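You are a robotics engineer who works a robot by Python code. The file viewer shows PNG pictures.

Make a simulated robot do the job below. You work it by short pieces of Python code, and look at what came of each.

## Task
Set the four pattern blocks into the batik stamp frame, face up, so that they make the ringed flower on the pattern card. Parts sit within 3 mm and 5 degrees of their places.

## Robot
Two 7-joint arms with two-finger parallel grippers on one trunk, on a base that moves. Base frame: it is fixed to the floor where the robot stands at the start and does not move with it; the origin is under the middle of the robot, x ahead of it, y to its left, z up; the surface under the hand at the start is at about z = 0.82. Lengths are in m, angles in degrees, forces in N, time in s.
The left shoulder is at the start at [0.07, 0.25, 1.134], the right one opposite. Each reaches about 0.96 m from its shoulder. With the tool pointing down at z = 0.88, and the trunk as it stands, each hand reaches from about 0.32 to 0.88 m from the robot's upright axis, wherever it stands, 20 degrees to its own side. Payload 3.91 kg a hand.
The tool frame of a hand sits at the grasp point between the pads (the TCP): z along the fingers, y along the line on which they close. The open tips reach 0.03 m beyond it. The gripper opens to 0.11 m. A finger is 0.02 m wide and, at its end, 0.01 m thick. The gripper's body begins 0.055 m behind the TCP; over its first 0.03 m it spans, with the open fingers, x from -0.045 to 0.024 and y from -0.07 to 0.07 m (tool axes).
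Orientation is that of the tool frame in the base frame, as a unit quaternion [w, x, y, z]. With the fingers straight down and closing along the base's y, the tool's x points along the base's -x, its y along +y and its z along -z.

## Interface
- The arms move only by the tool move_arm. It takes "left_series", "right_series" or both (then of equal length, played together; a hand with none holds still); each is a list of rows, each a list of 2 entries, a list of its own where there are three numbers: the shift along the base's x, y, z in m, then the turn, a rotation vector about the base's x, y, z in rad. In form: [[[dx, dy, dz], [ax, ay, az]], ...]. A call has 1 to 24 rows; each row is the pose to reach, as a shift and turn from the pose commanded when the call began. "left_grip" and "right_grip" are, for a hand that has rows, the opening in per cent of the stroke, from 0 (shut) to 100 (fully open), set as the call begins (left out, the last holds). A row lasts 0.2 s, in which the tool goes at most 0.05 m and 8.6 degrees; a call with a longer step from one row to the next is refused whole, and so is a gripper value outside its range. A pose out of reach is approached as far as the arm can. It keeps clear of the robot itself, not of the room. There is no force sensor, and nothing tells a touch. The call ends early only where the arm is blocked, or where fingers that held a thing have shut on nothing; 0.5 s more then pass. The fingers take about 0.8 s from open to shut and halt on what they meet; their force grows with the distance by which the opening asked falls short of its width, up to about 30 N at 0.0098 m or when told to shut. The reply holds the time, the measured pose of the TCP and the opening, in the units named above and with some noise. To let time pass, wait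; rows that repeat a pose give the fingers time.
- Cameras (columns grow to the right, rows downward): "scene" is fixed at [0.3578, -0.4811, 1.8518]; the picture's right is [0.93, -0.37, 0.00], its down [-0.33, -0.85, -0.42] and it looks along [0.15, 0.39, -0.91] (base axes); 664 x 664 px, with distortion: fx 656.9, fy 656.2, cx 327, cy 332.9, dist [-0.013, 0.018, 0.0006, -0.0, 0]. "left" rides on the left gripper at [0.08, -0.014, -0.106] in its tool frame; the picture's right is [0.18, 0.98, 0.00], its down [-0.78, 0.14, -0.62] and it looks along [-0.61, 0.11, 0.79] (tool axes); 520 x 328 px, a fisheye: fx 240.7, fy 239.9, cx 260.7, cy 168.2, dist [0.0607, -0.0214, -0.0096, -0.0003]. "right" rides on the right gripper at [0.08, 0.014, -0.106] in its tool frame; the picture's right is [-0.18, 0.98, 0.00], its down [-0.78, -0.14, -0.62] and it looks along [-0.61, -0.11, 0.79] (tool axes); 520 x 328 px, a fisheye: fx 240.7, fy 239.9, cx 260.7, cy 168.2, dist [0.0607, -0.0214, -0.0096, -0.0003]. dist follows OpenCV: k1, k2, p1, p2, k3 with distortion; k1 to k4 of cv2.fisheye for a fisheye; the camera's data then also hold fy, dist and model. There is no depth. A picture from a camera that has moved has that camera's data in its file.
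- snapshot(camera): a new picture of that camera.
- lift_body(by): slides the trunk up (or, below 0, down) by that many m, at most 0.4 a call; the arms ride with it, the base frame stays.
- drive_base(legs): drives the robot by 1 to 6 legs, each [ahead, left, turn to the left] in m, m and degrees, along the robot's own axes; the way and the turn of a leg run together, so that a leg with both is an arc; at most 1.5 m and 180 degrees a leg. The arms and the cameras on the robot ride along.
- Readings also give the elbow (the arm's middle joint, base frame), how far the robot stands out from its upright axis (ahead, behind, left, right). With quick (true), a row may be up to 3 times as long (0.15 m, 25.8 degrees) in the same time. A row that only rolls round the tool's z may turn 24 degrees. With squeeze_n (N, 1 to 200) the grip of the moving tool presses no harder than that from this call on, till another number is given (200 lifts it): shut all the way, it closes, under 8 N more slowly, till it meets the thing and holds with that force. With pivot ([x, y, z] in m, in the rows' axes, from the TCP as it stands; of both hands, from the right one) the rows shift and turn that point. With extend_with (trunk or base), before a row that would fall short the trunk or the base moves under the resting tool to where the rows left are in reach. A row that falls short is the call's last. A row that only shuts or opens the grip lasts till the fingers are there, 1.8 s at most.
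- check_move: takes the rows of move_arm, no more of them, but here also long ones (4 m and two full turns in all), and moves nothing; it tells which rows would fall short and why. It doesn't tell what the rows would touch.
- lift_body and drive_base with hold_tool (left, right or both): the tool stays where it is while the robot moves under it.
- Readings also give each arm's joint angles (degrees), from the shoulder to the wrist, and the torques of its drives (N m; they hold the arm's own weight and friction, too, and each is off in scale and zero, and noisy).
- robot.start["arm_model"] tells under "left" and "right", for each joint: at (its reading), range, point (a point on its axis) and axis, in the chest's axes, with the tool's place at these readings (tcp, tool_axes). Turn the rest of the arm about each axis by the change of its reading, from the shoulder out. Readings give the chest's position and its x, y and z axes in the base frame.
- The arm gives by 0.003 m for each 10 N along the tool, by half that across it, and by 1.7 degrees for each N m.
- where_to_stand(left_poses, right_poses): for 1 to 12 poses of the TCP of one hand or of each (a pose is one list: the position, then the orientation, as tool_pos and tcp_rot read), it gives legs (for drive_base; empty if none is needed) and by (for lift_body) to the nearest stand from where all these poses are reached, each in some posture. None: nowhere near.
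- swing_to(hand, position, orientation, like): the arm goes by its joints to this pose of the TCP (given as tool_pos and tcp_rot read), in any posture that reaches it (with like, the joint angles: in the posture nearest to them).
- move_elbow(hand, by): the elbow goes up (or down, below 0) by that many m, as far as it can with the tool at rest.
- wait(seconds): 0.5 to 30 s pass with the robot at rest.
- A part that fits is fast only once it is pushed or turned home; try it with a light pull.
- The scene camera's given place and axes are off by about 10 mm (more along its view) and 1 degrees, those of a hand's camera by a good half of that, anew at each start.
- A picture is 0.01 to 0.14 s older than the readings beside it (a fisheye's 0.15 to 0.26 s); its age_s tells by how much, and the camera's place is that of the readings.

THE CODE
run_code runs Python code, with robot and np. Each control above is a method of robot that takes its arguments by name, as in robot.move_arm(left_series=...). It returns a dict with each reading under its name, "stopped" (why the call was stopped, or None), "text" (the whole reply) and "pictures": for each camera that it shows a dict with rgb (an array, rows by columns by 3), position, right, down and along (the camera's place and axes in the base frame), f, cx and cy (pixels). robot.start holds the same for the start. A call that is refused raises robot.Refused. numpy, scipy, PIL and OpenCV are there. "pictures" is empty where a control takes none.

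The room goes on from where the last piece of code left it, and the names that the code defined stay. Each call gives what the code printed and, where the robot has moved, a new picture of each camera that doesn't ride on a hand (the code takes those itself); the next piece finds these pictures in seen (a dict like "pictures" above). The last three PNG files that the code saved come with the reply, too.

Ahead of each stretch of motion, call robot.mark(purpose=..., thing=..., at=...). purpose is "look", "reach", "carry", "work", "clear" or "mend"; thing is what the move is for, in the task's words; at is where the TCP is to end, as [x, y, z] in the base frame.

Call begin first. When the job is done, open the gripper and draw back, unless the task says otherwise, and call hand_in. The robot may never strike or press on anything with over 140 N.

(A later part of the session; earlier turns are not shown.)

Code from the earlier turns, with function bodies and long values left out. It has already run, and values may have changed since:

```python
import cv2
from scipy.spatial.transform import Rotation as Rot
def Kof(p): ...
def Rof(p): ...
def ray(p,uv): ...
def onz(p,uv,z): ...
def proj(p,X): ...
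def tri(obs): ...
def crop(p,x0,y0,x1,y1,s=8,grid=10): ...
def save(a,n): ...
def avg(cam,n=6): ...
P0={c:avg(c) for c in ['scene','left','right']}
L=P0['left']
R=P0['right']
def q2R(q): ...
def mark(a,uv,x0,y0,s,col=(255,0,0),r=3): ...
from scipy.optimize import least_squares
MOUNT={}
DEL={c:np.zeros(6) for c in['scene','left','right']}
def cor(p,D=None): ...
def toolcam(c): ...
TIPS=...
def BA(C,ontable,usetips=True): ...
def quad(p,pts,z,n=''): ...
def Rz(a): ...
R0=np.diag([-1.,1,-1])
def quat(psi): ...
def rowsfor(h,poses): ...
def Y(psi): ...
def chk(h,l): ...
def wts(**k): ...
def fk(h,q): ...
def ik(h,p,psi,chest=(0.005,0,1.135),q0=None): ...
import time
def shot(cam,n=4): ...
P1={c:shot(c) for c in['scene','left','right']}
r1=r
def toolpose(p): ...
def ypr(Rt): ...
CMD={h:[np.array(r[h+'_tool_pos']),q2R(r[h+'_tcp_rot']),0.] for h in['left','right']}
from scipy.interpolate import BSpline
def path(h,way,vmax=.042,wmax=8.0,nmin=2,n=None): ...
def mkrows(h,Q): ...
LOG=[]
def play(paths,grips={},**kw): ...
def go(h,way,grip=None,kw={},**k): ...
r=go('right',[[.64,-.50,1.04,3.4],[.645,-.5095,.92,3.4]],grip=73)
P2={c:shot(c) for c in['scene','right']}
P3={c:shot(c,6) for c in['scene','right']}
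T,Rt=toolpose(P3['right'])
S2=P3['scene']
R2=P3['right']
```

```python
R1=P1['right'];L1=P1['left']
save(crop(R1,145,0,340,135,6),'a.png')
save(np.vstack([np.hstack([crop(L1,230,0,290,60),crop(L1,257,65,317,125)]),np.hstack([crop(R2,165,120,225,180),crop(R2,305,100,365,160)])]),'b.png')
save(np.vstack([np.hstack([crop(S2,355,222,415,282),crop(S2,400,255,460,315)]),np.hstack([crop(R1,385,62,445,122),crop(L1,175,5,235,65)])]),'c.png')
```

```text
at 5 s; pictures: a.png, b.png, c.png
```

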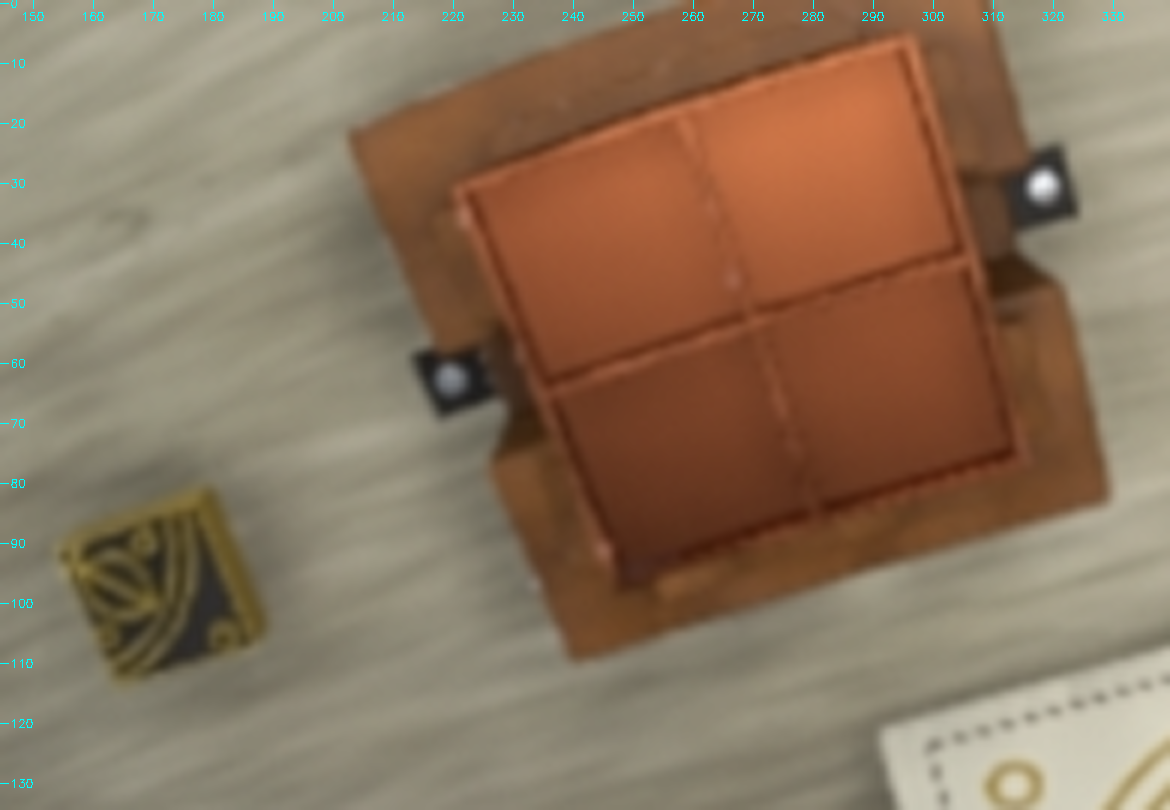

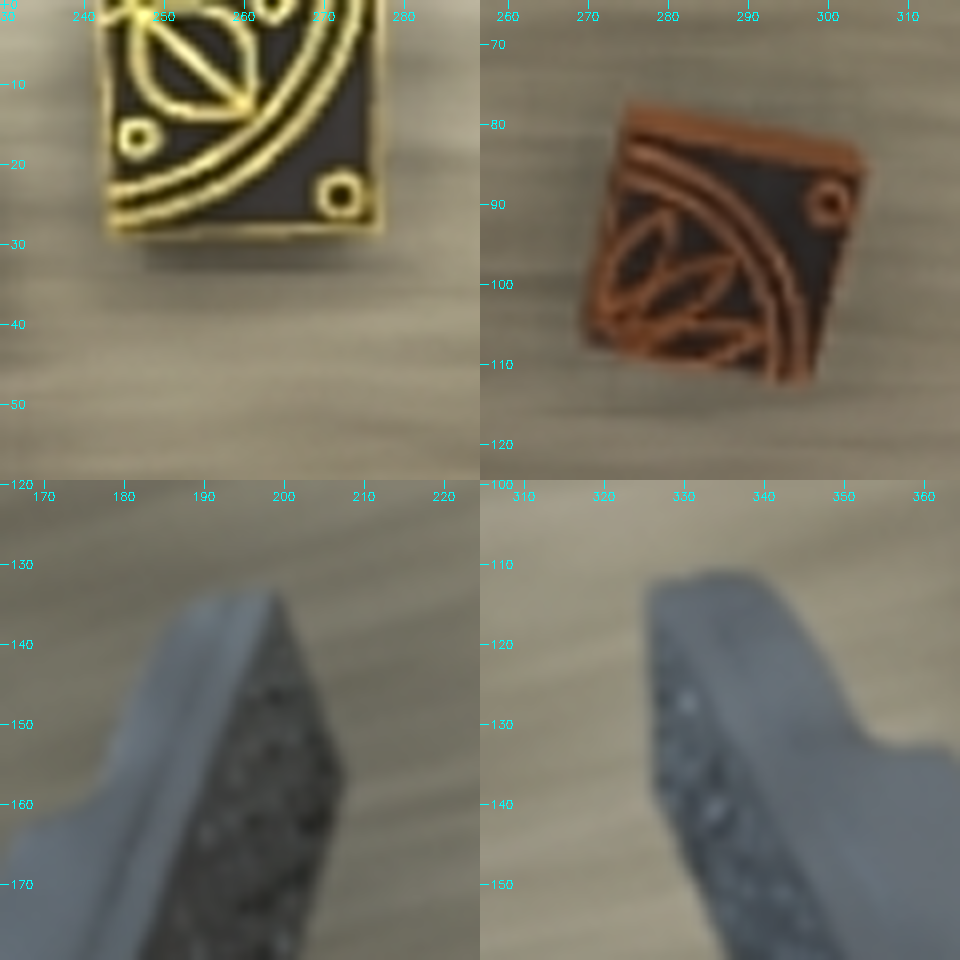

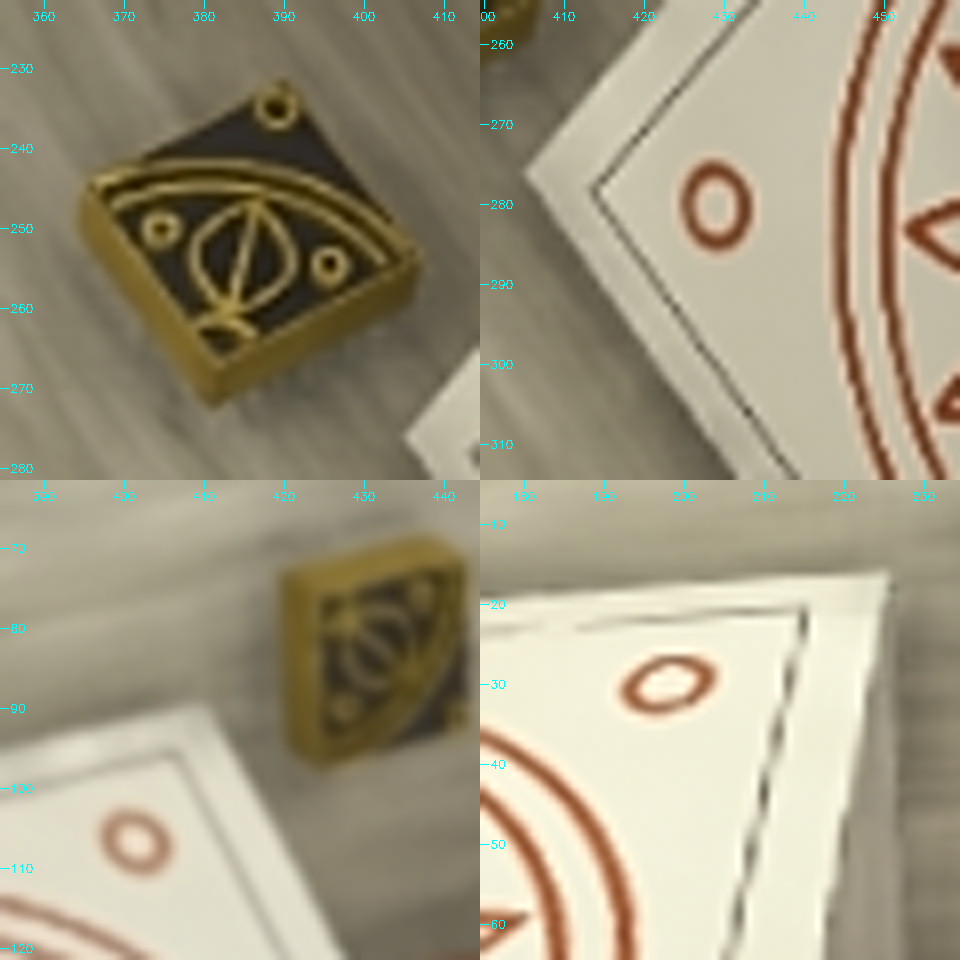

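```python
PIC={};PAR={};PRI={};OBS=[]
def addpar(k,v,sd=None):
    PAR[k]=np.atleast_1d(np.array(v,float))
    if sd is not None: PRI[k]=(PAR[k].copy(),np.array(sd,float))
def addpic(n,p,r=None):
    p=dict(p);c=p['cam']
    if c!='scene':
        T,Rt=toolpose(p)
        if r is not None:
            T=.4*T+.6*np.array(r[c+'_tool_pos']);Rt=Rot.from_matrix([Rt,q2R(r[c+'_tcp_rot'])]).mean().as_matrix()
        p['T'],p['Rt']=T,Rt
        addpar('n_'+n,np.zeros(6),[.0005]*3+[.0015]*3)
    PIC[n]=p
for c,(a,b) in dict(scene=(.008,.8),left=(.004,.45),right=(.004,.45)).items():
    addpar('d_'+c,np.zeros(6),[a]*3+[np.radians(b)]*3);PAR['d_'+c]=DEL[c].copy()
def rv(v): return cv2.Rodrigues(np.array(v,float))[0]
def tp(n,Q=None):
    Q=Q or PAR;p=PIC[n];e=Q.get('n_'+n,np.zeros(6));return p['T']+e[:3],rv(e[3:])@p['Rt']
def cam(n,Q=None):
    Q=Q or PAR;p=PIC[n];c=p['cam'];d=Q['d_'+c]
    if c=='scene': o,Rc=p['position'],Rof(p)
    else:
        T,Rt=tp(n,Q);o=T+Rt@MOUNT[c][0];Rc=Rt@MOUNT[c][1]
    q=dict(p);q['position']=o+Rc@d[:3];M=Rc@rv(d[3:]);q['right'],q['down'],q['along']=M.T;return q
addpic('S',S2);addpic('L0',L,robot.start);addpic('R0',R,robot.start);addpic('L1',L1,r1);addpic('R1',R1,r1);addpic('R2',R2,LOG[-1])
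for c,n in(('left','LT'),('right','RT')): PIC[n]=dict(P0[c],T=np.zeros(3),Rt=np.eye(3))
addpar('zt',.82,.005);addpar('bs',.054,.002);addpar('bh',.02,.004);addpar('rel',.001,.001);addpar('ra',.021,.003);addpar('rb',[-.02,.007],.003)
addpar('F',[.5863,-.2991,8.3]);addpar('Fz',.075,.01);addpar('Fp',.0585,.003);addpar('Fd',.012,.005);addpar('W',[.085,.085,.06],.02)
addpar('tip',[.01,0,.03],[.0003,.0003,.0003])
for k,v in dict(A=[.6937,.0564,10.4],B=[.833,.13,91],C=[.4374,.1013,-139],D0=[.645,-.5095,3.4],D=[.585,-.50,3.4]).items(): addpar(k,v)
def loc(P_,x,y,z):
    a=np.radians(P_[2]);c,s=np.cos(a),np.sin(a);return np.array([P_[0]+c*x-s*y,P_[1]+s*x+c*y,z])
def pt(d,Q):
    t=d[0];zt=Q['zt'][0]
    if t=='p': return Q[d[1]]
    if t=='f': return loc(Q['F'],d[1]*Q['Fp'][0],d[2]*Q['Fp'][0],zt+Q['Fz'][0])
    if t=='ff': return loc(Q['F'],d[1]*Q['Fp'][0]+d[3]*.001,d[2]*Q['Fp'][0]+d[4]*.001,zt+Q['Fz'][0]-Q['Fd'][0])
    if t=='w': return loc(Q['F'],d[1]*Q['W'][0],d[2]*Q['W'][1],zt+d[3]*Q['W'][2])
    if t=='t': return np.array([d[1]*Q['tip'][0],d[2]+np.sign(d[2])*Q['tip'][1],Q['tip'][2]])
    B=Q[d[1]];z0=zt if len(B)==3 else B[3]
    if t=='c': return loc(B,d[2]*Q['bs'][0]/2,d[3]*Q['bs'][0]/2,z0+d[4]*Q['bh'][0])
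    if t=='r':
        xy=[(Q['ra'][0],)*2,Q['rb'],Q['rb'][::-1]][d[2]];return loc(B,*xy,z0+Q['bh'][0]+Q['rel'][0])
def ob(n,d,uv,s=.5): OBS.append((n,d,np.array(uv,float),s))
def free(name,o,s=.5):
    if name not in PAR: addpar(name,tri([(cam(n),uv) for n,uv in o.items()])[0])
    for n,uv in o.items(): ob(n,('p',name),uv,s)
def solve(show=(),thr=2.0,only=None):
    keys=list(only or PAR);ix=np.cumsum([0]+[len(PAR[k]) for k in keys]);by={}
    for o in OBS: by.setdefault(o[0],[]).append(o)
    UV={n:np.array([o[2] for o in l]) for n,l in by.items()};SG={n:np.array([o[3] for o in l])[:,None] for n,l in by.items()}
    def un(x): return dict(PAR,**{k:x[ix[i]:ix[i+1]] for i,k in enumerate(keys)})
    def f(x):
        Q=un(x);r=[(Q[k]-m)/s for k,(m,s) in PRI.items()]
        for n,l in by.items(): r.append(((proj(cam(n,Q),[pt(o[1],Q) for o in l])-UV[n])/SG[n]).ravel())
        for g in EXTRA: r.append(np.atleast_1d(g(Q)))
        return np.concatenate(r)
    s=least_squares(f,np.concatenate([PAR[k] for k in keys]),loss='soft_l1',f_scale=1.5,x_scale='jac',max_nfev=25,ftol=1e-5)
    PAR.update({k:v.copy() for k,v in un(s.x).items()});SD=un(np.sqrt(np.diag(np.linalg.pinv(s.jac.T@s.jac,1e-15))))
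    print('cost',round(s.cost,1),'n',len(s.fun),len(s.x))
    for k in show: print(k,PAR[k].round(4),'+-',SD[k].round(4))
    for n,d,uv,sg in OBS:
        e=proj(cam(n),pt(d,PAR))[0]-uv
        if np.linalg.norm(e)/sg>thr: print('  res',n,d,e.round(1))
EXTRA=[]
for c,n in(('left','LT'),('right','RT')):
    for X,uv,s in TIPS[c]: ob(n,('t',np.sign(X[0]),X[1]),uv,s)
for d,uv,s in[((1,-.04),(199.3,133.2),.6),((-1,-.04),(208,157),1.2),((1,.04),(325,112),.6),((-1,.04),(326.3,138.5),1.2)]: ob('RT',('t',)+d,uv,s)
def cp(x0,y0,s): return lambda X,Y:(x0+X/s-.5,y0+Y/s-.5)
g=cp(325,365,6)
for ij,uv in{(-1,1):(214,386),(0,1):(420,273),(1,1):(617,162),(-1,0):(338,587),(0,0):(546,469),(1,0):(745,355),(-1,-1):(468,804),(0,-1):(676,683),(1,-1):(878,562)}.items(): ob('S',('f',)+ij,g(*uv))
for ij,uv in{(-1,1,1):(78,361),(1,1,1):(631,55),(1,-1,1):(1007,613),(-1,-1,1):(429,962),(-1,-1,0):(402,997),(-1,1,0):(67,430)}.items(): ob('S',('w',)+ij,g(*uv),.7)
g1=cp(145,0,6)
for ij,uv in{(-1,-1):(459,192),(-1,0):(683,113),(-1,1):(908,41),(0,-1):(543,397),(0,0):(755,322),(0,1):(968,256),(1,1):(1021,461),(1,0):(819,521),(1,-1):(618,591)}.items(): ob('R1',('f',)+ij,g1(*uv))
for ij,uv in{(-1,-1,1):(346,133),(1,-1,1):(572,665),(1,1,1):(1113,499)}.items(): ob('R1',('w',)+ij,g1(*uv),.7)
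g0=cp(180,20,7)
for ij,uv in{(-1,-1):(214,440),(-1,0):(446,356),(-1,1):(692,274),(0,-1):(311,651),(0,0):(528,574),(0,1):(759,501),(1,1):(814,711),(1,0):(602,770),(1,-1):(396,835)}.items(): ob('R0',('f',)+ij,g0(*uv),.6)
for ij,uv in{(-1,-1,1):(92,373),(1,-1,1):(355,906),(1,1,1):(927,735),(-1,1,1):(760,135),(-1,1,0):(724,95)}.items(): ob('R0',('w',)+ij,g0(*uv),.7)
g2=cp(365,0,6)
for ij,uv in{(1,-1):(645,822),(0,-1):(710,382),(1,0):(897,748)}.items(): ob('R2',('f',)+ij,g2(*uv),.7)
ob('R2',('ff',1,0,-1,-1),g2(848,714),1);ob('R2',('w',1,-1,1),g2(413,936),.7);ob('R2',('w',1,-1,0),g2(216,725),.7)
ob('L0',('f',1,-1),(24,41),.7);ob('L0',('f',1,1),(63,23.7),.7);ob('L0',('f',1,0),(41.3,32.5),.7);ob('L0',('w',1,-1,1),(25.8,52.5),.7);ob('L0',('w',1,1,1),(81,31.5),.7);ob('L0',('w',1,1,0),(100.5,26),.7)
free('screwR',dict(S=g(707,872),R1=g1(451,380),R2=g2(148,258)))
free('screwL',dict(S=g(311,235),R1=g1(1043,187),R0=g0(860,371)))
free('tab1',dict(S=g(693,930),R2=g2(65,184)),.7);free('tab2',dict(S=g(767,883),R2=g2(82,339)),.7)
free('cardBR',dict(S=(497,407.5),R0=(279,153),L0=(75.5,74),R2=g2(500,1002),R1=g1(878,728)),.7)
free('cardBRr',dict(S=g(1031,63),R0=(298.7,163.3),L0=(82.7,84),R2=g2(691,1120),R1=g1(1015,785),L1=(94.7,44.7)))
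free('cardBLr',dict(S=(429.1,280.3),L0=(173,73.6),R1=(401.5,106.9),L1=(198.1,30)),.4)
free('cardBL',dict(S=(405,276.2),L0=(199,57.5),R1=(410.2,89.3),L1=(225.8,15.8),R0=(392.5,122.5)),.6)
free('cardTRr',dict(S=(585,299.5),L0=(48.3,179.7),L1=(49.8,142)))
free('cardTR',dict(S=(639.5,293),L0=(27.5,215.5),L1=(22.7,183.3)),.7)
ob('S',('r','A',0),(389.1,234.9),.3);ob('S',('r','A',1),(374.6,250.2),.3);ob('S',('r','A',2),(395.7,254.7),.3)
for d,uv in[((-1,-1,0),(381.2,272.7)),((-1,-1,1),(382.3,267.5)),((1,-1,1),(407.3,253.5)),((1,-1,0),(405.8,259.3)),((-1,1,0),(363.8,249.7))]: ob('S',('c','A')+d,uv,.7)
ob('L0',('r','A',0),(241.1,65.4),.3);ob('L0',('r','A',1),(232.1,42.7),.3);ob('L0',('r','A',2),(217.1,59.3),.3)
ob('L1',('r','A',0),(272,23.8),.3);ob('L1',('r','A',2),(246.7,16.7),.3);ob('L1',('c','A',1,1,1),(277.6,28.8));ob('L1',('c','A',1,-1,1),(242.8,29.3))
ob('R0',('r','A',0),(423.5,122),.8);ob('R1',('r','A',1),(437.2,75.7),.6);ob('R1',('r','A',2),(427.7,90),.6)
ob('S',('r','B',0),(425.7,188.3),.3);ob('L0',('r','B',0),(270.2,124.3));ob('L1',('r','B',0),(300,89.9),.3)
for d,uv in[((1,1,1),(419.7,188.5)),((1,-1,1),(447,180)),((-1,-1,1),(459.5,202)),((-1,1,1),(432.5,210.5)),((-1,1,0),(431,217)),((1,1,0),(418,194))]: ob('S',('c','B')+d,uv,.8)
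for d,uv in[((1,1,1),(304.8,85.5)),((1,-1,1),(298,112.7)),((-1,-1,1),(268.8,107.7)),((-1,1,0),(274.8,76.8))]: ob('L1',('c','B')+d,uv,.7)
ob('S',('r','C',0),(244.4,282.4),.3);ob('R0',('r','C',0),(433.6,2.8))
for d,uv in[((-1,-1,1),(236,252.5)),((-1,1,1),(262.5,265.5)),((1,1,1),(246.5,289)),((1,-1,1),(219.3,276)),((1,1,0),(247.3,294.5)),((1,-1,0),(220.3,281.5))]: ob('S',('c','C')+d,uv,.7)
ob('S',('r','D0',0),(511.5,553.5),.3);ob('S',('r','D0',1),(492.4,574),.3);ob('S',('r','D0',2),(518.1,584.2),.3)
ob('R1',('r','D0',0),g1(222,640));ob('R1',('r','D0',1),g1(144,541));ob('R1',('r','D0',2),g1(108,636));ob('R0',('r','D0',1),(165,127.5),.7)
g=cp(215,0,8);gs=cp(432,545,8)
for i,a,b in[(0,(689,446),(322,123)),(1,(485,38),(161,288)),(2,(237,380),(367,372))]: ob('R2',('r','D',i),g(*a),.3);ob('S',('r','D',i),gs(*b),.3)
for d,uv in[((-1,-1,1),(85,34)),((1,-1,1),(213,591)),((1,1,1),(775,512))]: ob('R2',('c','D')+d,g(*uv))
SH=['d_scene','d_left','d_right','zt','bs','bh','rel','ra','rb','F','Fz','Fp','Fd','W','tip']
t=time.time();solve(SH+['A','B','C','D0','D']);print(time.time()-t)
```

```text
cost 66.2 n 376 112
d_scene [ 0.009  -0.0014  0.0125 -0.0089  0.0035 -0.0182] +- [0.0039 0.0029 0.0017 0.0026 0.0039 0.0024]
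d_left [ 0.0047  0.0043 -0.0032  0.0054 -0.0074  0.0075] +- [0.0008 0.0009 0.0012 0.0048 0.0039 0.002 ]
d_right [-0.0031  0.0012  0.0042 -0.0007  0.0088  0.0032] +- [0.0004 0.0006 0.0011 0.003  0.0022 0.0023]
zt [0.8204] +- [0.0016]
bs [0.055] +- [0.0003]
bh [0.0191] +- [0.001]
rel [0.0036] +- [0.0008]
ra [0.0194] +- [0.0002]
rb [-0.0205  0.0065] +- [0.0002 0.0002]
F [ 0.5855 -0.2985  8.7989] +- [0.0008 0.0005 0.163 ]
Fz [0.08] +- [0.0009]
Fp [0.0584] +- [0.0002]
Fd [0.0103] +- [0.0012]
W [0.0831 0.0833 0.0641] +- [0.0004 0.0003 0.001 ]
tip [0.0099 0.0001 0.03  ] +- [0.0002 0.0003 0.0003]
A [ 0.6933  0.0534 10.8144] +- [0.0014 0.0009 0.4286]
B [ 0.8315  0.1263 89.7922] +- [0.0017 0.0013 0.7114]
C [   0.439     0.1012 -139.044 ] +- [0.0015 0.0013 0.7998]
D0 [ 0.6454 -0.5075  3.4991] +- [0.0009 0.0007 0.5738]
D [ 0.5871 -0.4949  3.0005] +- [0.0008 0.0006 0.2619]
1.4175300598144531
at 5 s; pictures: none, as the robot has not moved
```

```python
T,Rt=tp('R2');print(T,ypr(Rt))
CMD['right']=[T,Y(3.25),3.25]
robot.mark(purpose='reach',thing='yellow pattern block',at=[.5871,-.4949,.8634])
r=go('right',[[.5871,-.4949,.905,3.0],[.5871,-.4949,.8634,3.0]],n=4)
def look(n,c,r,k=6):
    time.sleep(.35);p=shot(c,k);addpic(n,p,r)
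    if c!='scene':
        T,Rt=toolpose(p);print(n,'cam-derived',T.round(4),ypr(Rt))
    return p
R3=look('R3','right',r)
def blocklines(k):
    cs=[(-1,-1),(1,-1),(1,1),(-1,1)];Ls=[]
    for i in range(4):
        a,b=cs[i],cs[(i+1)%4]
        Ls+=[(('c',k)+a+(1,),('c',k)+b+(1,)),(('c',k)+a+(0,),('c',k)+b+(0,)),(('c',k)+a+(0,),('c',k)+a+(1,))]
    return [(pt(a,PAR),pt(b,PAR)) for a,b in Ls]+[(pt(('r',k,i),PAR),)*2 for i in range(3)]
def framelines(): return [(pt(('f',i,-1),PAR),pt(('f',i,1),PAR)) for i in(-1,0,1)]+[(pt(('f',-1,i),PAR),pt(('f',1,i),PAR)) for i in(-1,0,1)]
def over(n,box,s,lines,col=(0,255,255),N=14):
    q=cam(n);a=crop(q,*box,s)
    for A_,B_ in lines: mark(a,proj(q,np.linspace(A_,B_,N)),box[0],box[1],s,col,1)
    return a
save(over('R3',(180,70,350,200),7,blocklines('D')),'a.png')
save(over('R3',(360,0,520,220),5,framelines()),'b.png')
```

```text
[ 0.64323799 -0.50728744  0.92231512] [ 3.17 -0.   -0.21]
right 4 rows; aim [ 0.5871 -0.4949  0.8634  3.    ] at [0.5865, -0.4953, 0.8635] [ 3.21 -0.   -0.11] grip 0.0801 
  j [85.6, 76.0, -96.8, 108.3, 85.1, -79.9, 29.7] tq [16.13, -0.66, 8.99, 0.46, 0.17, 0.0, 0.12] chest [0.0836, -0.0426, 1.1343]
R3 cam-derived [ 0.5866 -0.495   0.8648] [ 3.22  0.05 -0.3 ]
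at 6 s; pictures: scene, a.png, b.png
```

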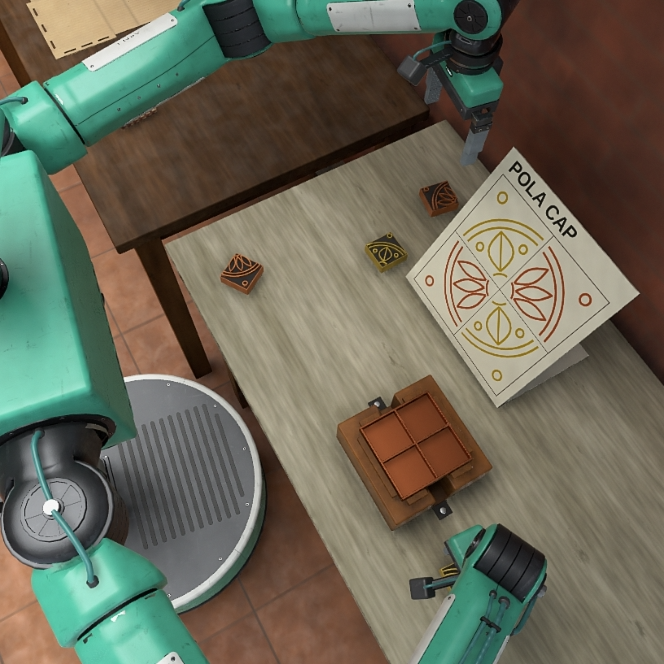

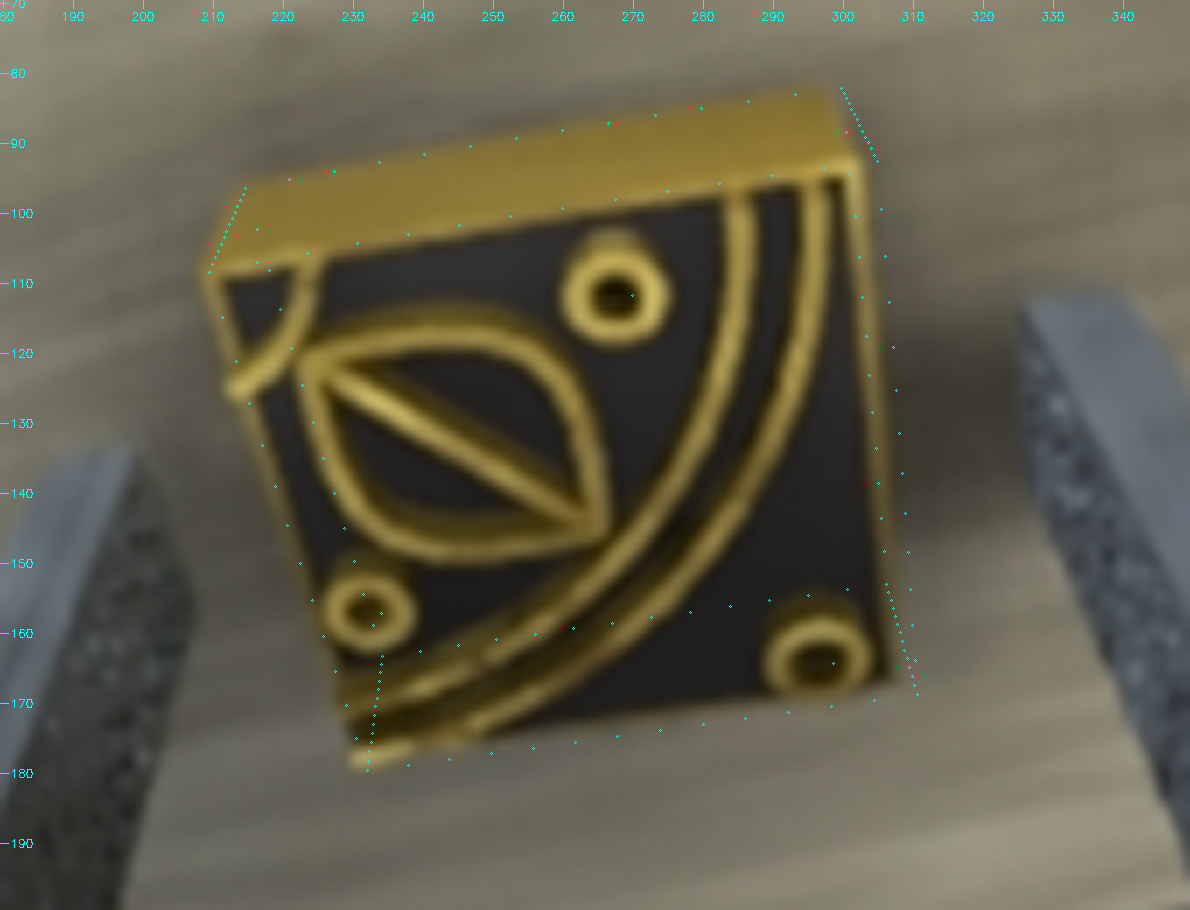

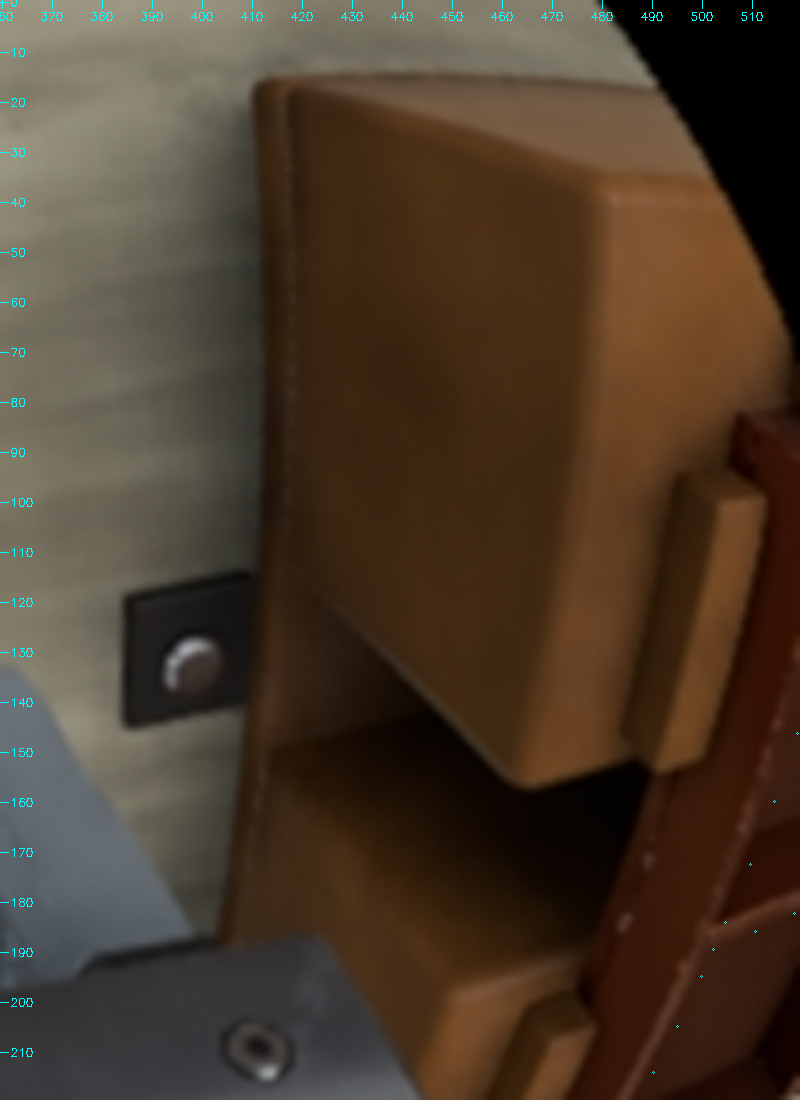

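```python
g=cp(180,70,7)
for i,a in[(0,(819,658)),(1,(615,296)),(2,(369,612))]: ob('R3',('r','D',i),g(*a),.3)
for d,uv in[((-1,-1,1),(199,270)),((-1,1,1),(860,157)),((1,1,1),(897,686)),((-1,-1,0),(238,190)),((-1,1,0),(826,84))]: ob('R3',('c','D')+d,g(*uv))
g=cp(360,0,5)
free('screwR',dict(R3=g(194,668)),.7);free('tab1',dict(R3=g(123,596)),.7);free('tab2',dict(R3=g(122,731)),.7)
ob('R3',('w',-1,-1,0),g(252,80),.8);ob('R3',('w',-1,-1,1),g(596,180),2);ob('R3',('f',0,-1),g(703,940),.8)
solve(SH+['D','n_R2','n_R3']);print(tp('R3')[0])
```

```text
cost 73.5 n 410 118
d_scene [ 0.0083 -0.0008  0.0112 -0.0087  0.0041 -0.0187] +- [0.0038 0.0028 0.0016 0.0025 0.0037 0.0024]
d_left [ 0.0044  0.0042 -0.0031  0.0047 -0.0056  0.0078] +- [0.0007 0.0008 0.0012 0.0046 0.0036 0.0019]
d_right [-0.003   0.0012  0.0041 -0.0007  0.0084  0.0034] +- [0.0004 0.0005 0.0011 0.0024 0.0021 0.0022]
zt [0.819] +- [0.0013]
bs [0.055] +- [0.0003]
bh [0.019] +- [0.0006]
rel [0.0042] +- [0.0004]
ra [0.0194] +- [0.0001]
rb [-0.0206  0.0065] +- [0.0001 0.0001]
F [ 0.5856 -0.2988  8.7753] +- [0.0008 0.0005 0.1555]
Fz [0.08] +- [0.0007]
Fp [0.0585] +- [0.0002]
Fd [0.0104] +- [0.0012]
W [0.0835 0.0835 0.0638] +- [0.0003 0.0003 0.0008]
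tip [0.0099 0.0001 0.03  ] +- [0.0002 0.0003 0.0003]
D [ 0.5873 -0.4956  3.0508] +- [0.0007 0.0006 0.2018]
n_R2 [ 0.0002 -0.0009 -0.0022 -0.0016  0.0001 -0.    ] +- [0.0004 0.0005 0.0007 0.0019 0.0014 0.0013]
n_R3 [-0.0001  0.0005  0.0002  0.0005  0.0001 -0.0005] +- [0.0004 0.0005 0.0005 0.0015 0.0015 0.0014]
[ 0.58645006 -0.49463649  0.8642031 ]
at 6 s; pictures: none, as the robot has not moved
```

```python
r=go('right',[[.5877,-.4955,.8615,3.0]],n=1)
r=go('right',[[.5877,-.4955,.8615,3.0]],n=1,grip=0,kw=dict(squeeze_n=25))
R4=look('R4','right',r)
save(over('R4',(180,70,350,200),7,blocklines('D')),'a.png')
Fp=PAR['Fp'][0]
def cell(i,j): return loc(PAR['F'],i*PAR['Fp'][0]/2,j*PAR['Fp'][0]/2,PAR['zt'][0]+PAR['Fz'][0])
print(cell(-1,-1))
c=cell(-1,-1)
Q=path('right',[[.5877,-.4955,.93,3],[.585,-.48,.985,40],[c[0],c[1],.985,170],[c[0],c[1],.962,188.8]],wmax=8.5)
print(len(Q));print(Q.round(3))
```

```text
right 1 rows; aim [ 0.5877 -0.4955  0.8615  3.    ] at [0.5867, -0.4964, 0.8625] [ 3.09  0.11 -0.12] grip 0.0801 
  j [85.5, 75.9, -96.9, 108.0, 85.2, -79.8, 29.5] tq [18.69, -0.63, 8.15, 0.28, 0.14, 0.02, 0.04] chest [0.0835, -0.0426, 1.1343]
right 1 rows; aim [ 0.5877 -0.4955  0.8615  3.    ] at [0.5867, -0.4965, 0.8627] [ 3.21 -0.24 -0.22] grip 0.0546 
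  j [85.4, 76.0, -96.8, 108.2, 84.9, -79.5, 29.5] tq [18.35, 0.12, 7.8, 0.17, 0.11, -0.03, 0.05] chest [0.0834, -0.0424, 1.1343]
R4 cam-derived [ 0.5868 -0.4962  0.8633] [ 3.2  -0.19 -0.18]
[ 0.56113097 -0.33214471  0.89902022]
24
[[  0.588  -0.495   0.884   3.571]
 [  0.587  -0.493   0.925   8.823]
 [  0.587  -0.49    0.95   17.213]
 [  0.586  -0.486   0.963  25.604]
 [  0.585  -0.479   0.97   33.994]
 [  0.584  -0.472   0.974  42.385]
 [  0.582  -0.464   0.978  50.775]
 [  0.581  -0.456   0.98   59.166]
 [  0.58   -0.447   0.982  67.557]
 [  0.578  -0.438   0.983  75.947]
 [  0.577  -0.429   0.984  84.338]
 [  0.575  -0.42    0.985  92.728]
 [  0.574  -0.41    0.985 101.119]
 [  0.572  -0.401   0.985 109.509]
 [  0.571  -0.392   0.985 117.9  ]
 [  0.569  -0.383   0.984 126.29 ]
 [  0.568  -0.374   0.984 134.681]
 [  0.566  -0.365   0.982 143.071]
 [  0.565  -0.357   0.981 151.462]
 [  0.564  -0.349   0.979 159.853]
 [  0.563  -0.343   0.976 168.243]
 [  0.562  -0.337   0.972 176.634]
 [  0.561  -0.333   0.966 185.024]
 [  0.561  -0.332   0.962 188.8  ]]
at 8 s; pictures: scene, a.png
```

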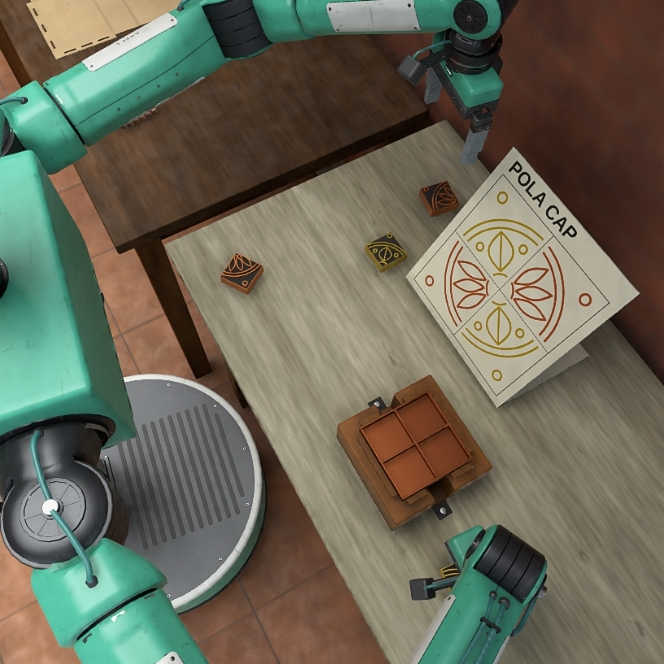

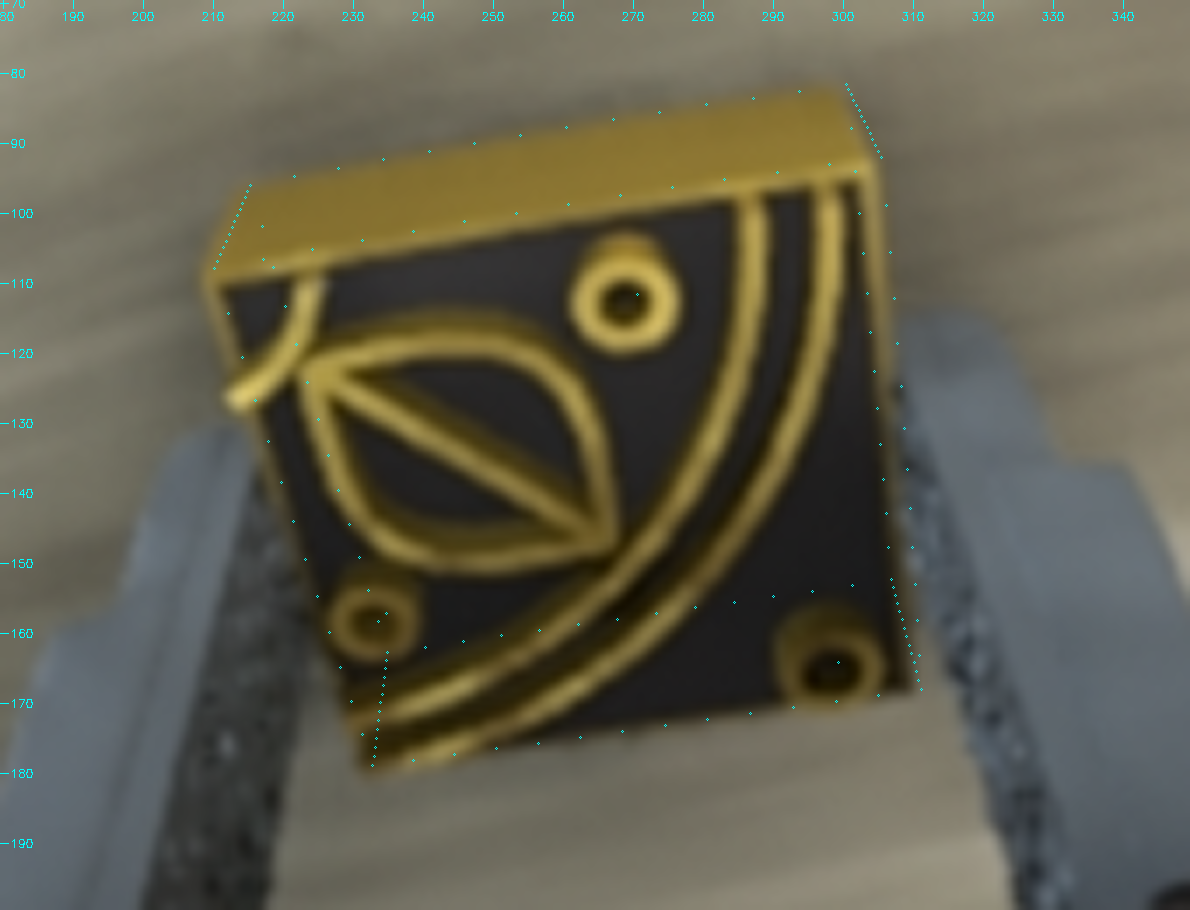

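```python
Q=path('right',[[.5877,-.4955,.93,3],[.585,-.48,.98,40],[c[0],c[1],.98,170],[c[0]+.0008,c[1]+.0007,.954,188.7]],wmax=8.5)
ck=robot.check_move(right_series=mkrows('right',Q));print(len(Q),ck['text'])
if 'short' not in ck['text']:
    robot.mark(purpose='carry',thing='yellow pattern block',at=[float(c[0]),float(c[1]),.931])
    r=play({'right':Q})
    R5=look('R5','right',r)
    save(crop(R5,0,0,520,328,2,20),'b.png')
    save(over('R5',(100,0,350,200),5,framelines()),'a.png')
```

```text
24 every row is in reach
right 24 rows; aim [  0.5619  -0.3314   0.954  188.7   ] at [0.5622, -0.3326, 0.9542] [-171.05    0.     -0.  ] grip 0.0546 
  j [91.5, 63.2, -89.6, 122.1, 91.3, -91.0, -130.0] tq [23.2, -1.15, 8.27, -0.83, 0.11, -0.05, 0.04] chest [0.0838, -0.0422, 1.1321]
R5 cam-derived [ 0.5614 -0.3321  0.9558] [-171.15    0.03    0.05]
at 13 s; pictures: scene, b.png, a.png
```

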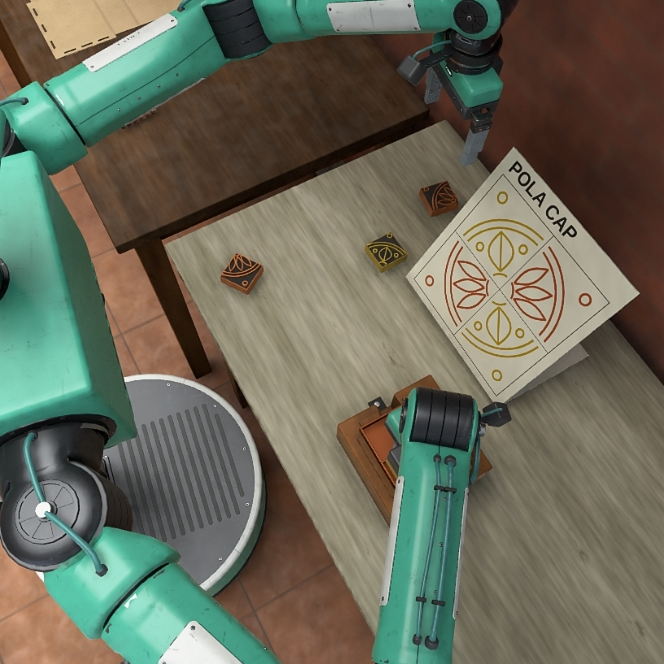

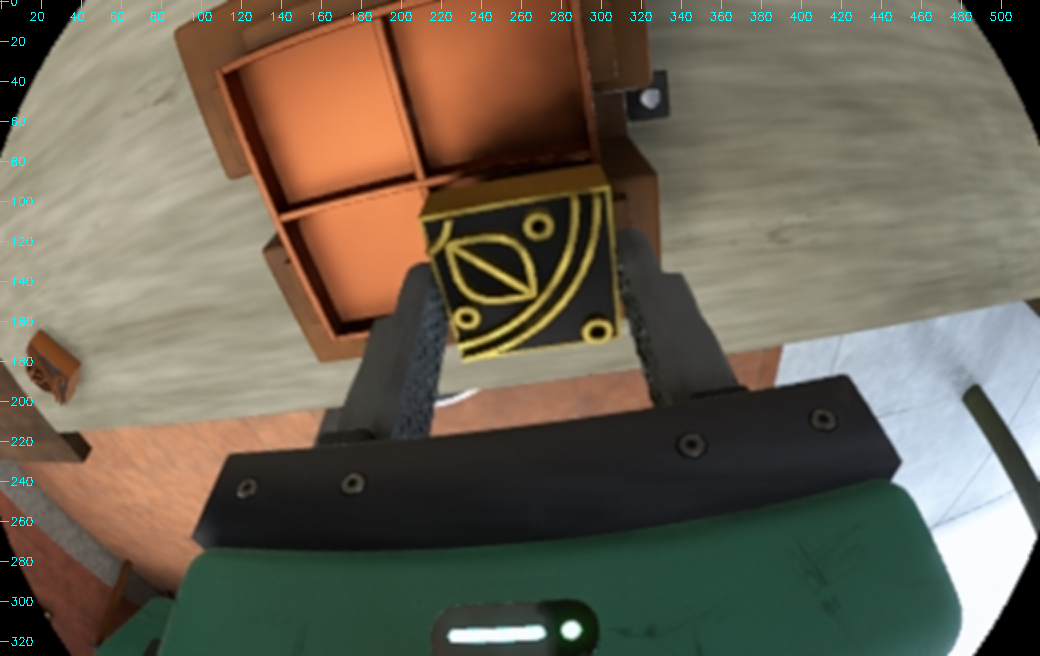

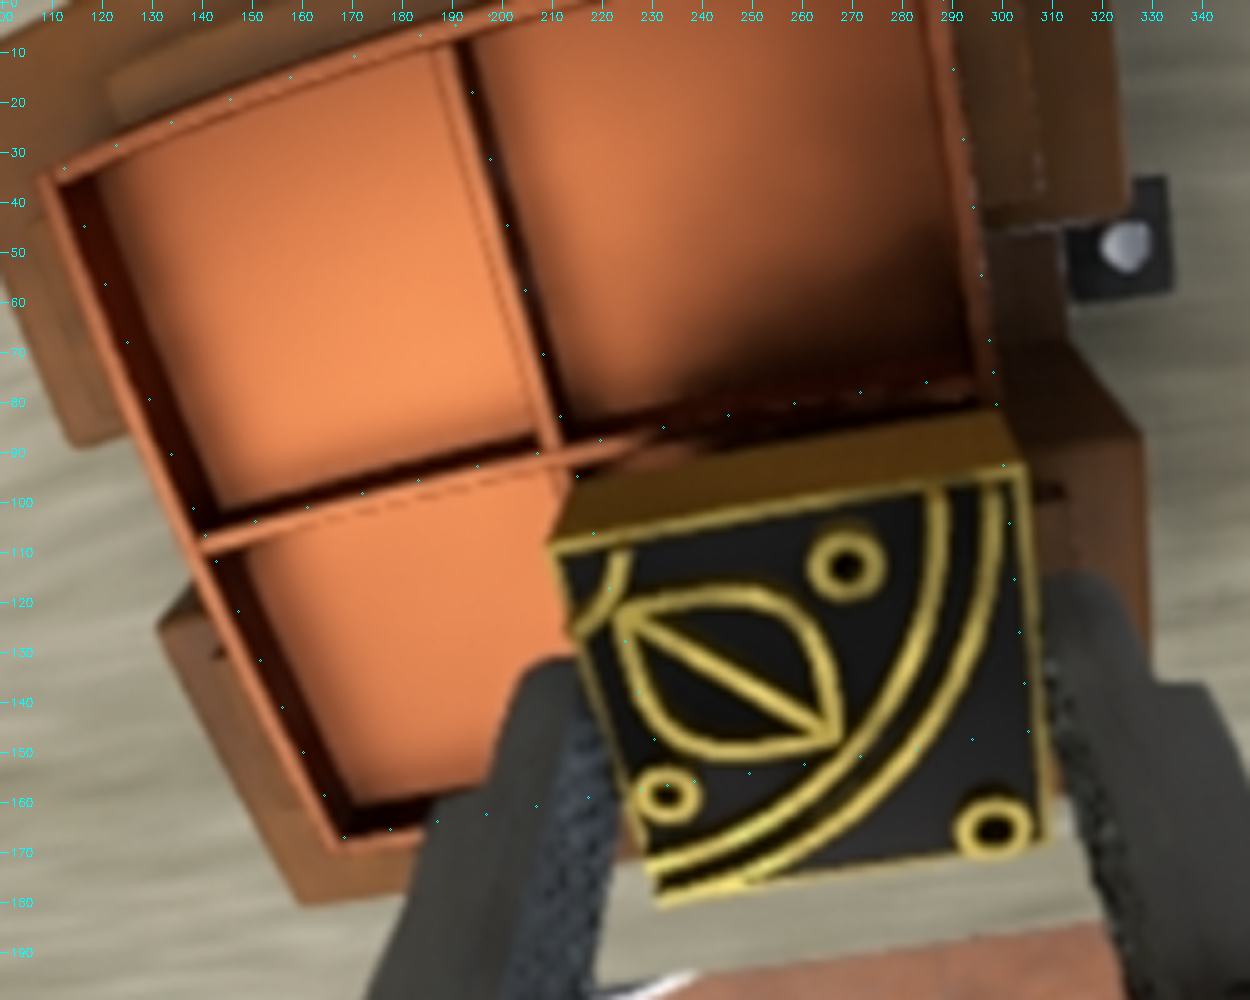

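```python
def ortho(n,z,P_=None,half=.075,res=.00015):
    P_=PAR['F'].copy() if P_ is None else np.array(P_);q=cam(n);N=int(round(2*half/res))
    u=(np.arange(N)+.5)*res-half;yy,xx=np.meshgrid(-u,-u)   # up = frame x, left = frame y
    a=np.radians(P_[2]);X=np.c_[(P_[0]+np.cos(a)*xx-np.sin(a)*yy).ravel(),(P_[1]+np.sin(a)*xx+np.cos(a)*yy).ravel(),np.full(N*N,z)]
    uv=proj(q,X).reshape(N,N,2).astype(np.float32)
    im=cv2.remap(q['rgb'],uv[...,0],uv[...,1],cv2.INTER_CUBIC)
    return im,(lambda X_,Y_:uv[int(Y_),int(X_)].astype(float))
def gam(a,g=.7): return (255*(a/255.)**g).astype(np.uint8)
ztop=PAR['zt'][0]+PAR['Fz'][0]
im,o5=ortho('R5',ztop);im=gam(im)
for i in(-1,0,1):
    for j in(-1,0,1): cv2.drawMarker(im,(int(500-j*390),int(500-i*390)),(0,255,255),0,8,1)
save(im,'a.png')
save(gam(crop(R5,180,70,350,200,7)),'b.png')
```

```text
at 13 s; pictures: a.png, b.png
```

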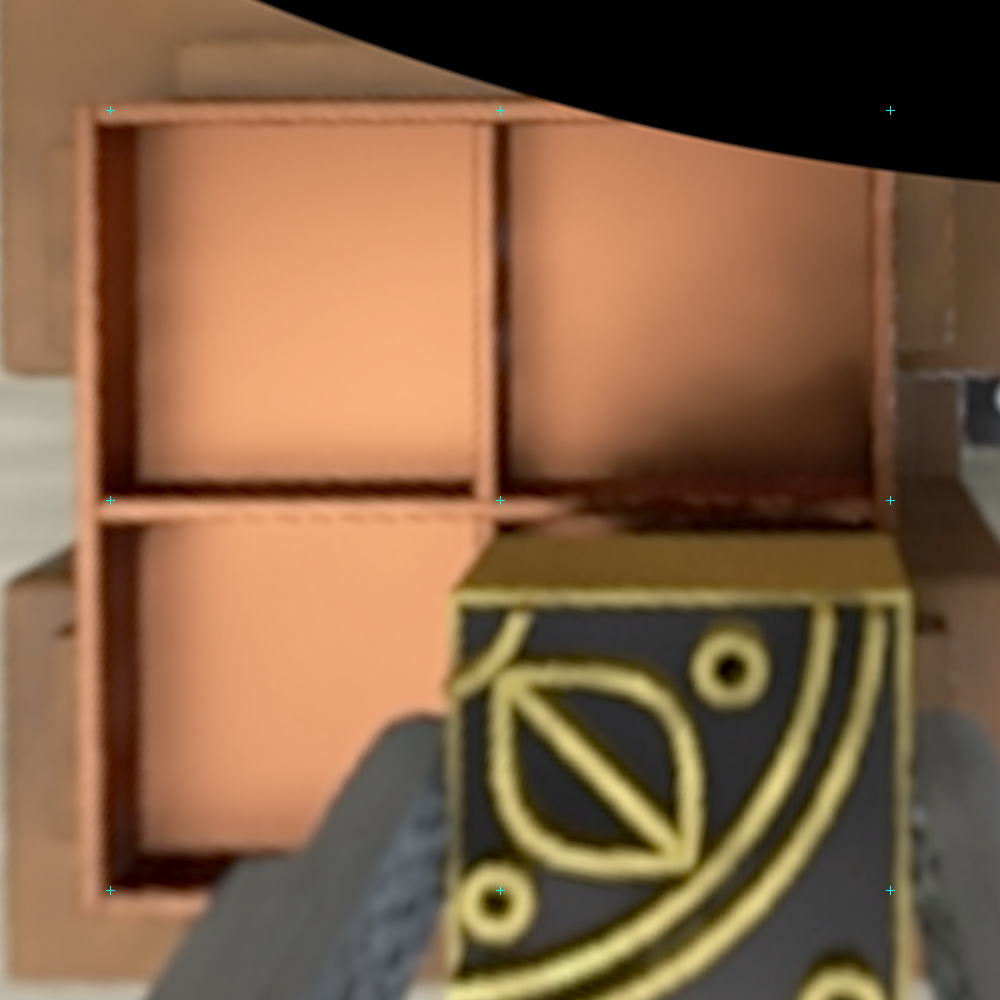

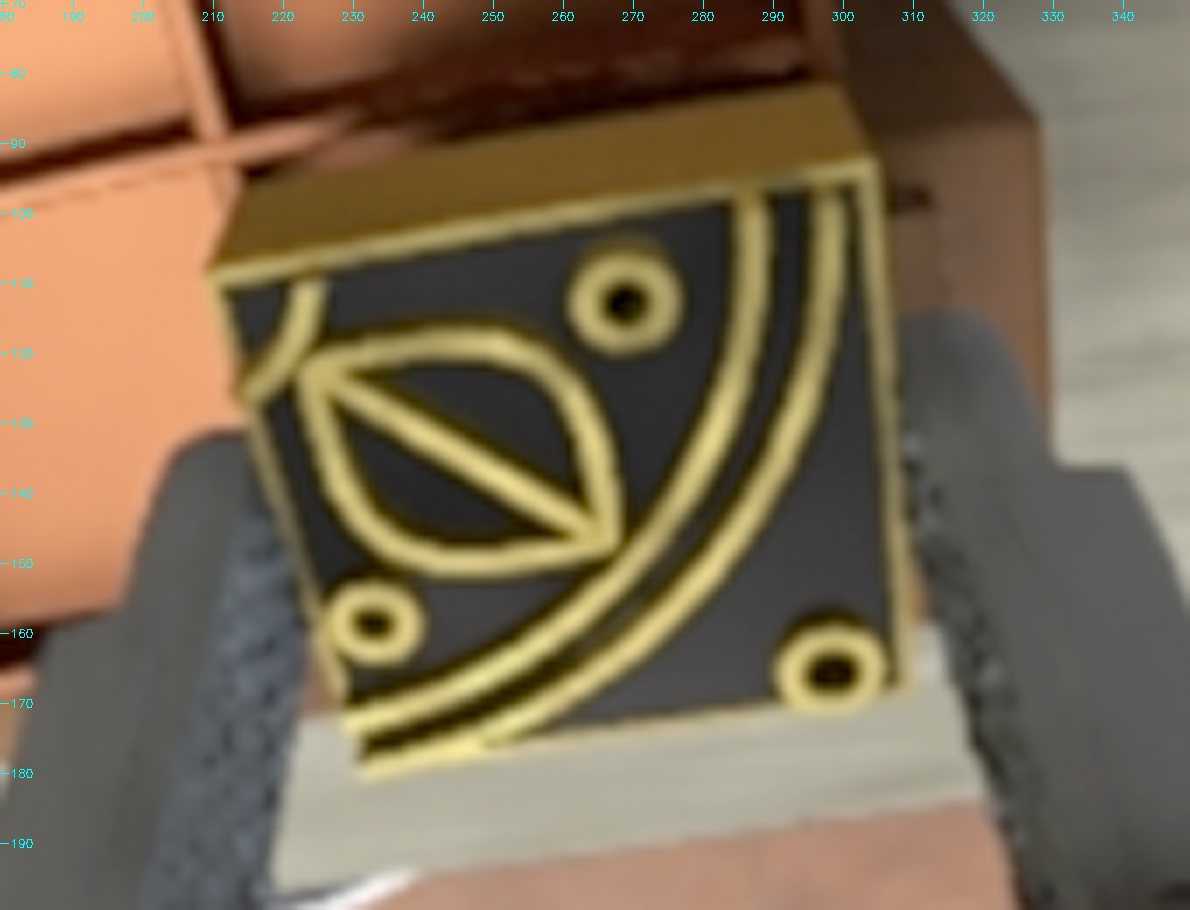

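```python
for ij,uv in{(1,1):(86,114),(1,0):(485,112),(0,1):(88,512),(0,0):(487,509),(0,-1):(884,508),(-1,1):(93,901)}.items(): ob('R5',('f',)+ij,o5(*uv),.35)
for d,uv in[((0,1,1,-1),(139,482)),((-1,1,1,-1),(141,853)),((0,0,1,-1),(514,481))]: ob('R5',('ff',)+d,o5(*uv),.7)
ob('R5',('w',-1,1,1),o5(4,981),1)
g=cp(100,0,5);free('screwR',dict(R5=g(1126,246)),.7);free('tab2',dict(R5=g(1168,175)),.7);free('tab1',dict(R5=g(1174,292)),.7)
g=cp(180,70,7)
addpar('D4',PAR['D']);addpar('D5',[.561,-.332,188.8,.912])
for n,k in(('R4','D4'),('R5','D5')):
    for i,a in[(0,(832,671)),(1,(625,301)),(2,(374,623))]: ob(n,('r',k,i),g(*a),.3)
    for d,uv in[((-1,-1,1),(203,270)),((-1,1,1),(879,154)),((1,1,1),(917,691)),((-1,-1,0),(243,187)),((-1,1,0),(840,80))]: ob(n,('c',k)+d,g(*uv))
PRI['bs']=(np.array([.055]),np.array(.0002))
solve(SH+['D4','D5','n_R4','n_R5'])
def offs(k,i,j):
    B=PAR[k];c=cell(i,j);d=c[:2]-B[:2];dy=(PAR['F'][2]-B[2]+45)%90-45
    print('to move mm',(d*1e3).round(2),'yaw',round(dy,2),'bottom over wall top',round((B[3]-c[2])*1e3,1));return d,dy,B[3]-c[2]
offs('D5',-1,-1);print(tp('R5')[0],tp('R4')[0])
```

```text
cost 93.2 n 480 137
d_scene [ 0.0066 -0.0025  0.0113 -0.0096  0.0056 -0.0186] +- [0.0037 0.0027 0.0016 0.0025 0.0035 0.0023]
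d_left [ 0.0047  0.0042 -0.0038  0.004  -0.0073  0.0073] +- [0.0007 0.0008 0.0011 0.0043 0.0036 0.0019]
d_right [-0.003   0.0008  0.0034 -0.0034  0.0088  0.0049] +- [0.0004 0.0004 0.0007 0.002  0.0019 0.0021]
zt [0.8205] +- [0.001]
bs [0.055] +- [0.0002]
bh [0.019] +- [0.0004]
rel [0.0051] +- [0.0003]
ra [0.0191] +- [0.0001]
rb [-0.0207  0.0063] +- [0.0001 0.0001]
F [ 0.5852 -0.2983  8.7928] +- [0.0004 0.0004 0.143 ]
Fz [0.0806] +- [0.0006]
Fp [0.0585] +- [0.0002]
Fd [0.0107] +- [0.0006]
W [0.0833 0.0834 0.0641] +- [0.0003 0.0003 0.0008]
tip [0.0099 0.0003 0.03  ] +- [0.0002 0.0002 0.0003]
D4 [ 0.5863 -0.4961  3.1044] +- [0.0007 0.0005 0.2488]
D5 [  0.5626  -0.3331 188.6912   0.912 ] +- [0.0005 0.0004 0.2392 0.0012]
n_R4 [-0.      0.     -0.0003 -0.0001 -0.     -0.    ] +- [0.0005 0.0005 0.0005 0.0015 0.0015 0.0015]
n_R5 [ 0.0001 -0.0005 -0.0009 -0.0003  0.0009 -0.0009] +- [0.0005 0.0004 0.0006 0.0014 0.0016 0.0014]
  res R1 ('f', -1, 0) [-0.6 -0.8]
  res R0 ('f', 1, 1) [ 1.3 -0.2]
to move mm [-1.8   1.46] yaw 0.1 bottom over wall top 11.0
[ 0.56200274 -0.3328842   0.95393178] [ 0.58675009 -0.49636963  0.86259735]
at 13 s; pictures: none, as the robot has not moved
```

```python
def rel(h,d,dpsi=0,n=2,grip=None,kw={},via=None):
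    T,_,psi=CMD[h];w=[list(T+np.array(d))+[psi+dpsi]]
    if via is not None: w=[list(T+np.array(via))+[psi+dpsi]]+w
    return go(h,w,grip=grip,kw=kw,n=n)
r=rel('right',[-.0018,.0015,-.009],.1)
R6=look('R6','right',r)
ztop=PAR['zt'][0]+PAR['Fz'][0]
def showo(n,fn='a.png'):
    im,o=ortho(n,PAR['zt'][0]+PAR['Fz'][0]);im=gam(im)
    for i in(-1,0,1):
        for j in(-1,0,1): cv2.drawMarker(im,(int(500-j*390),int(500-i*390)),(0,255,255),0,8,1)
    save(im,fn);return o
o6=showo('R6')
```

```text
right 2 rows; aim [  0.5601  -0.3299   0.945  188.8   ] at [0.5595, -0.332, 0.9456] [-171.17    0.03    0.34] grip 0.0546 
  j [91.4, 63.2, -91.1, 122.2, 90.6, -89.6, -129.8] tq [22.88, -1.34, 8.28, -0.06, 0.17, -0.05, 0.06] chest [0.0852, -0.041, 1.1352]
R6 cam-derived [ 0.5603 -0.3315  0.9467] [-171.21    0.22    0.23]
at 14 s; pictures: scene, a.png
```

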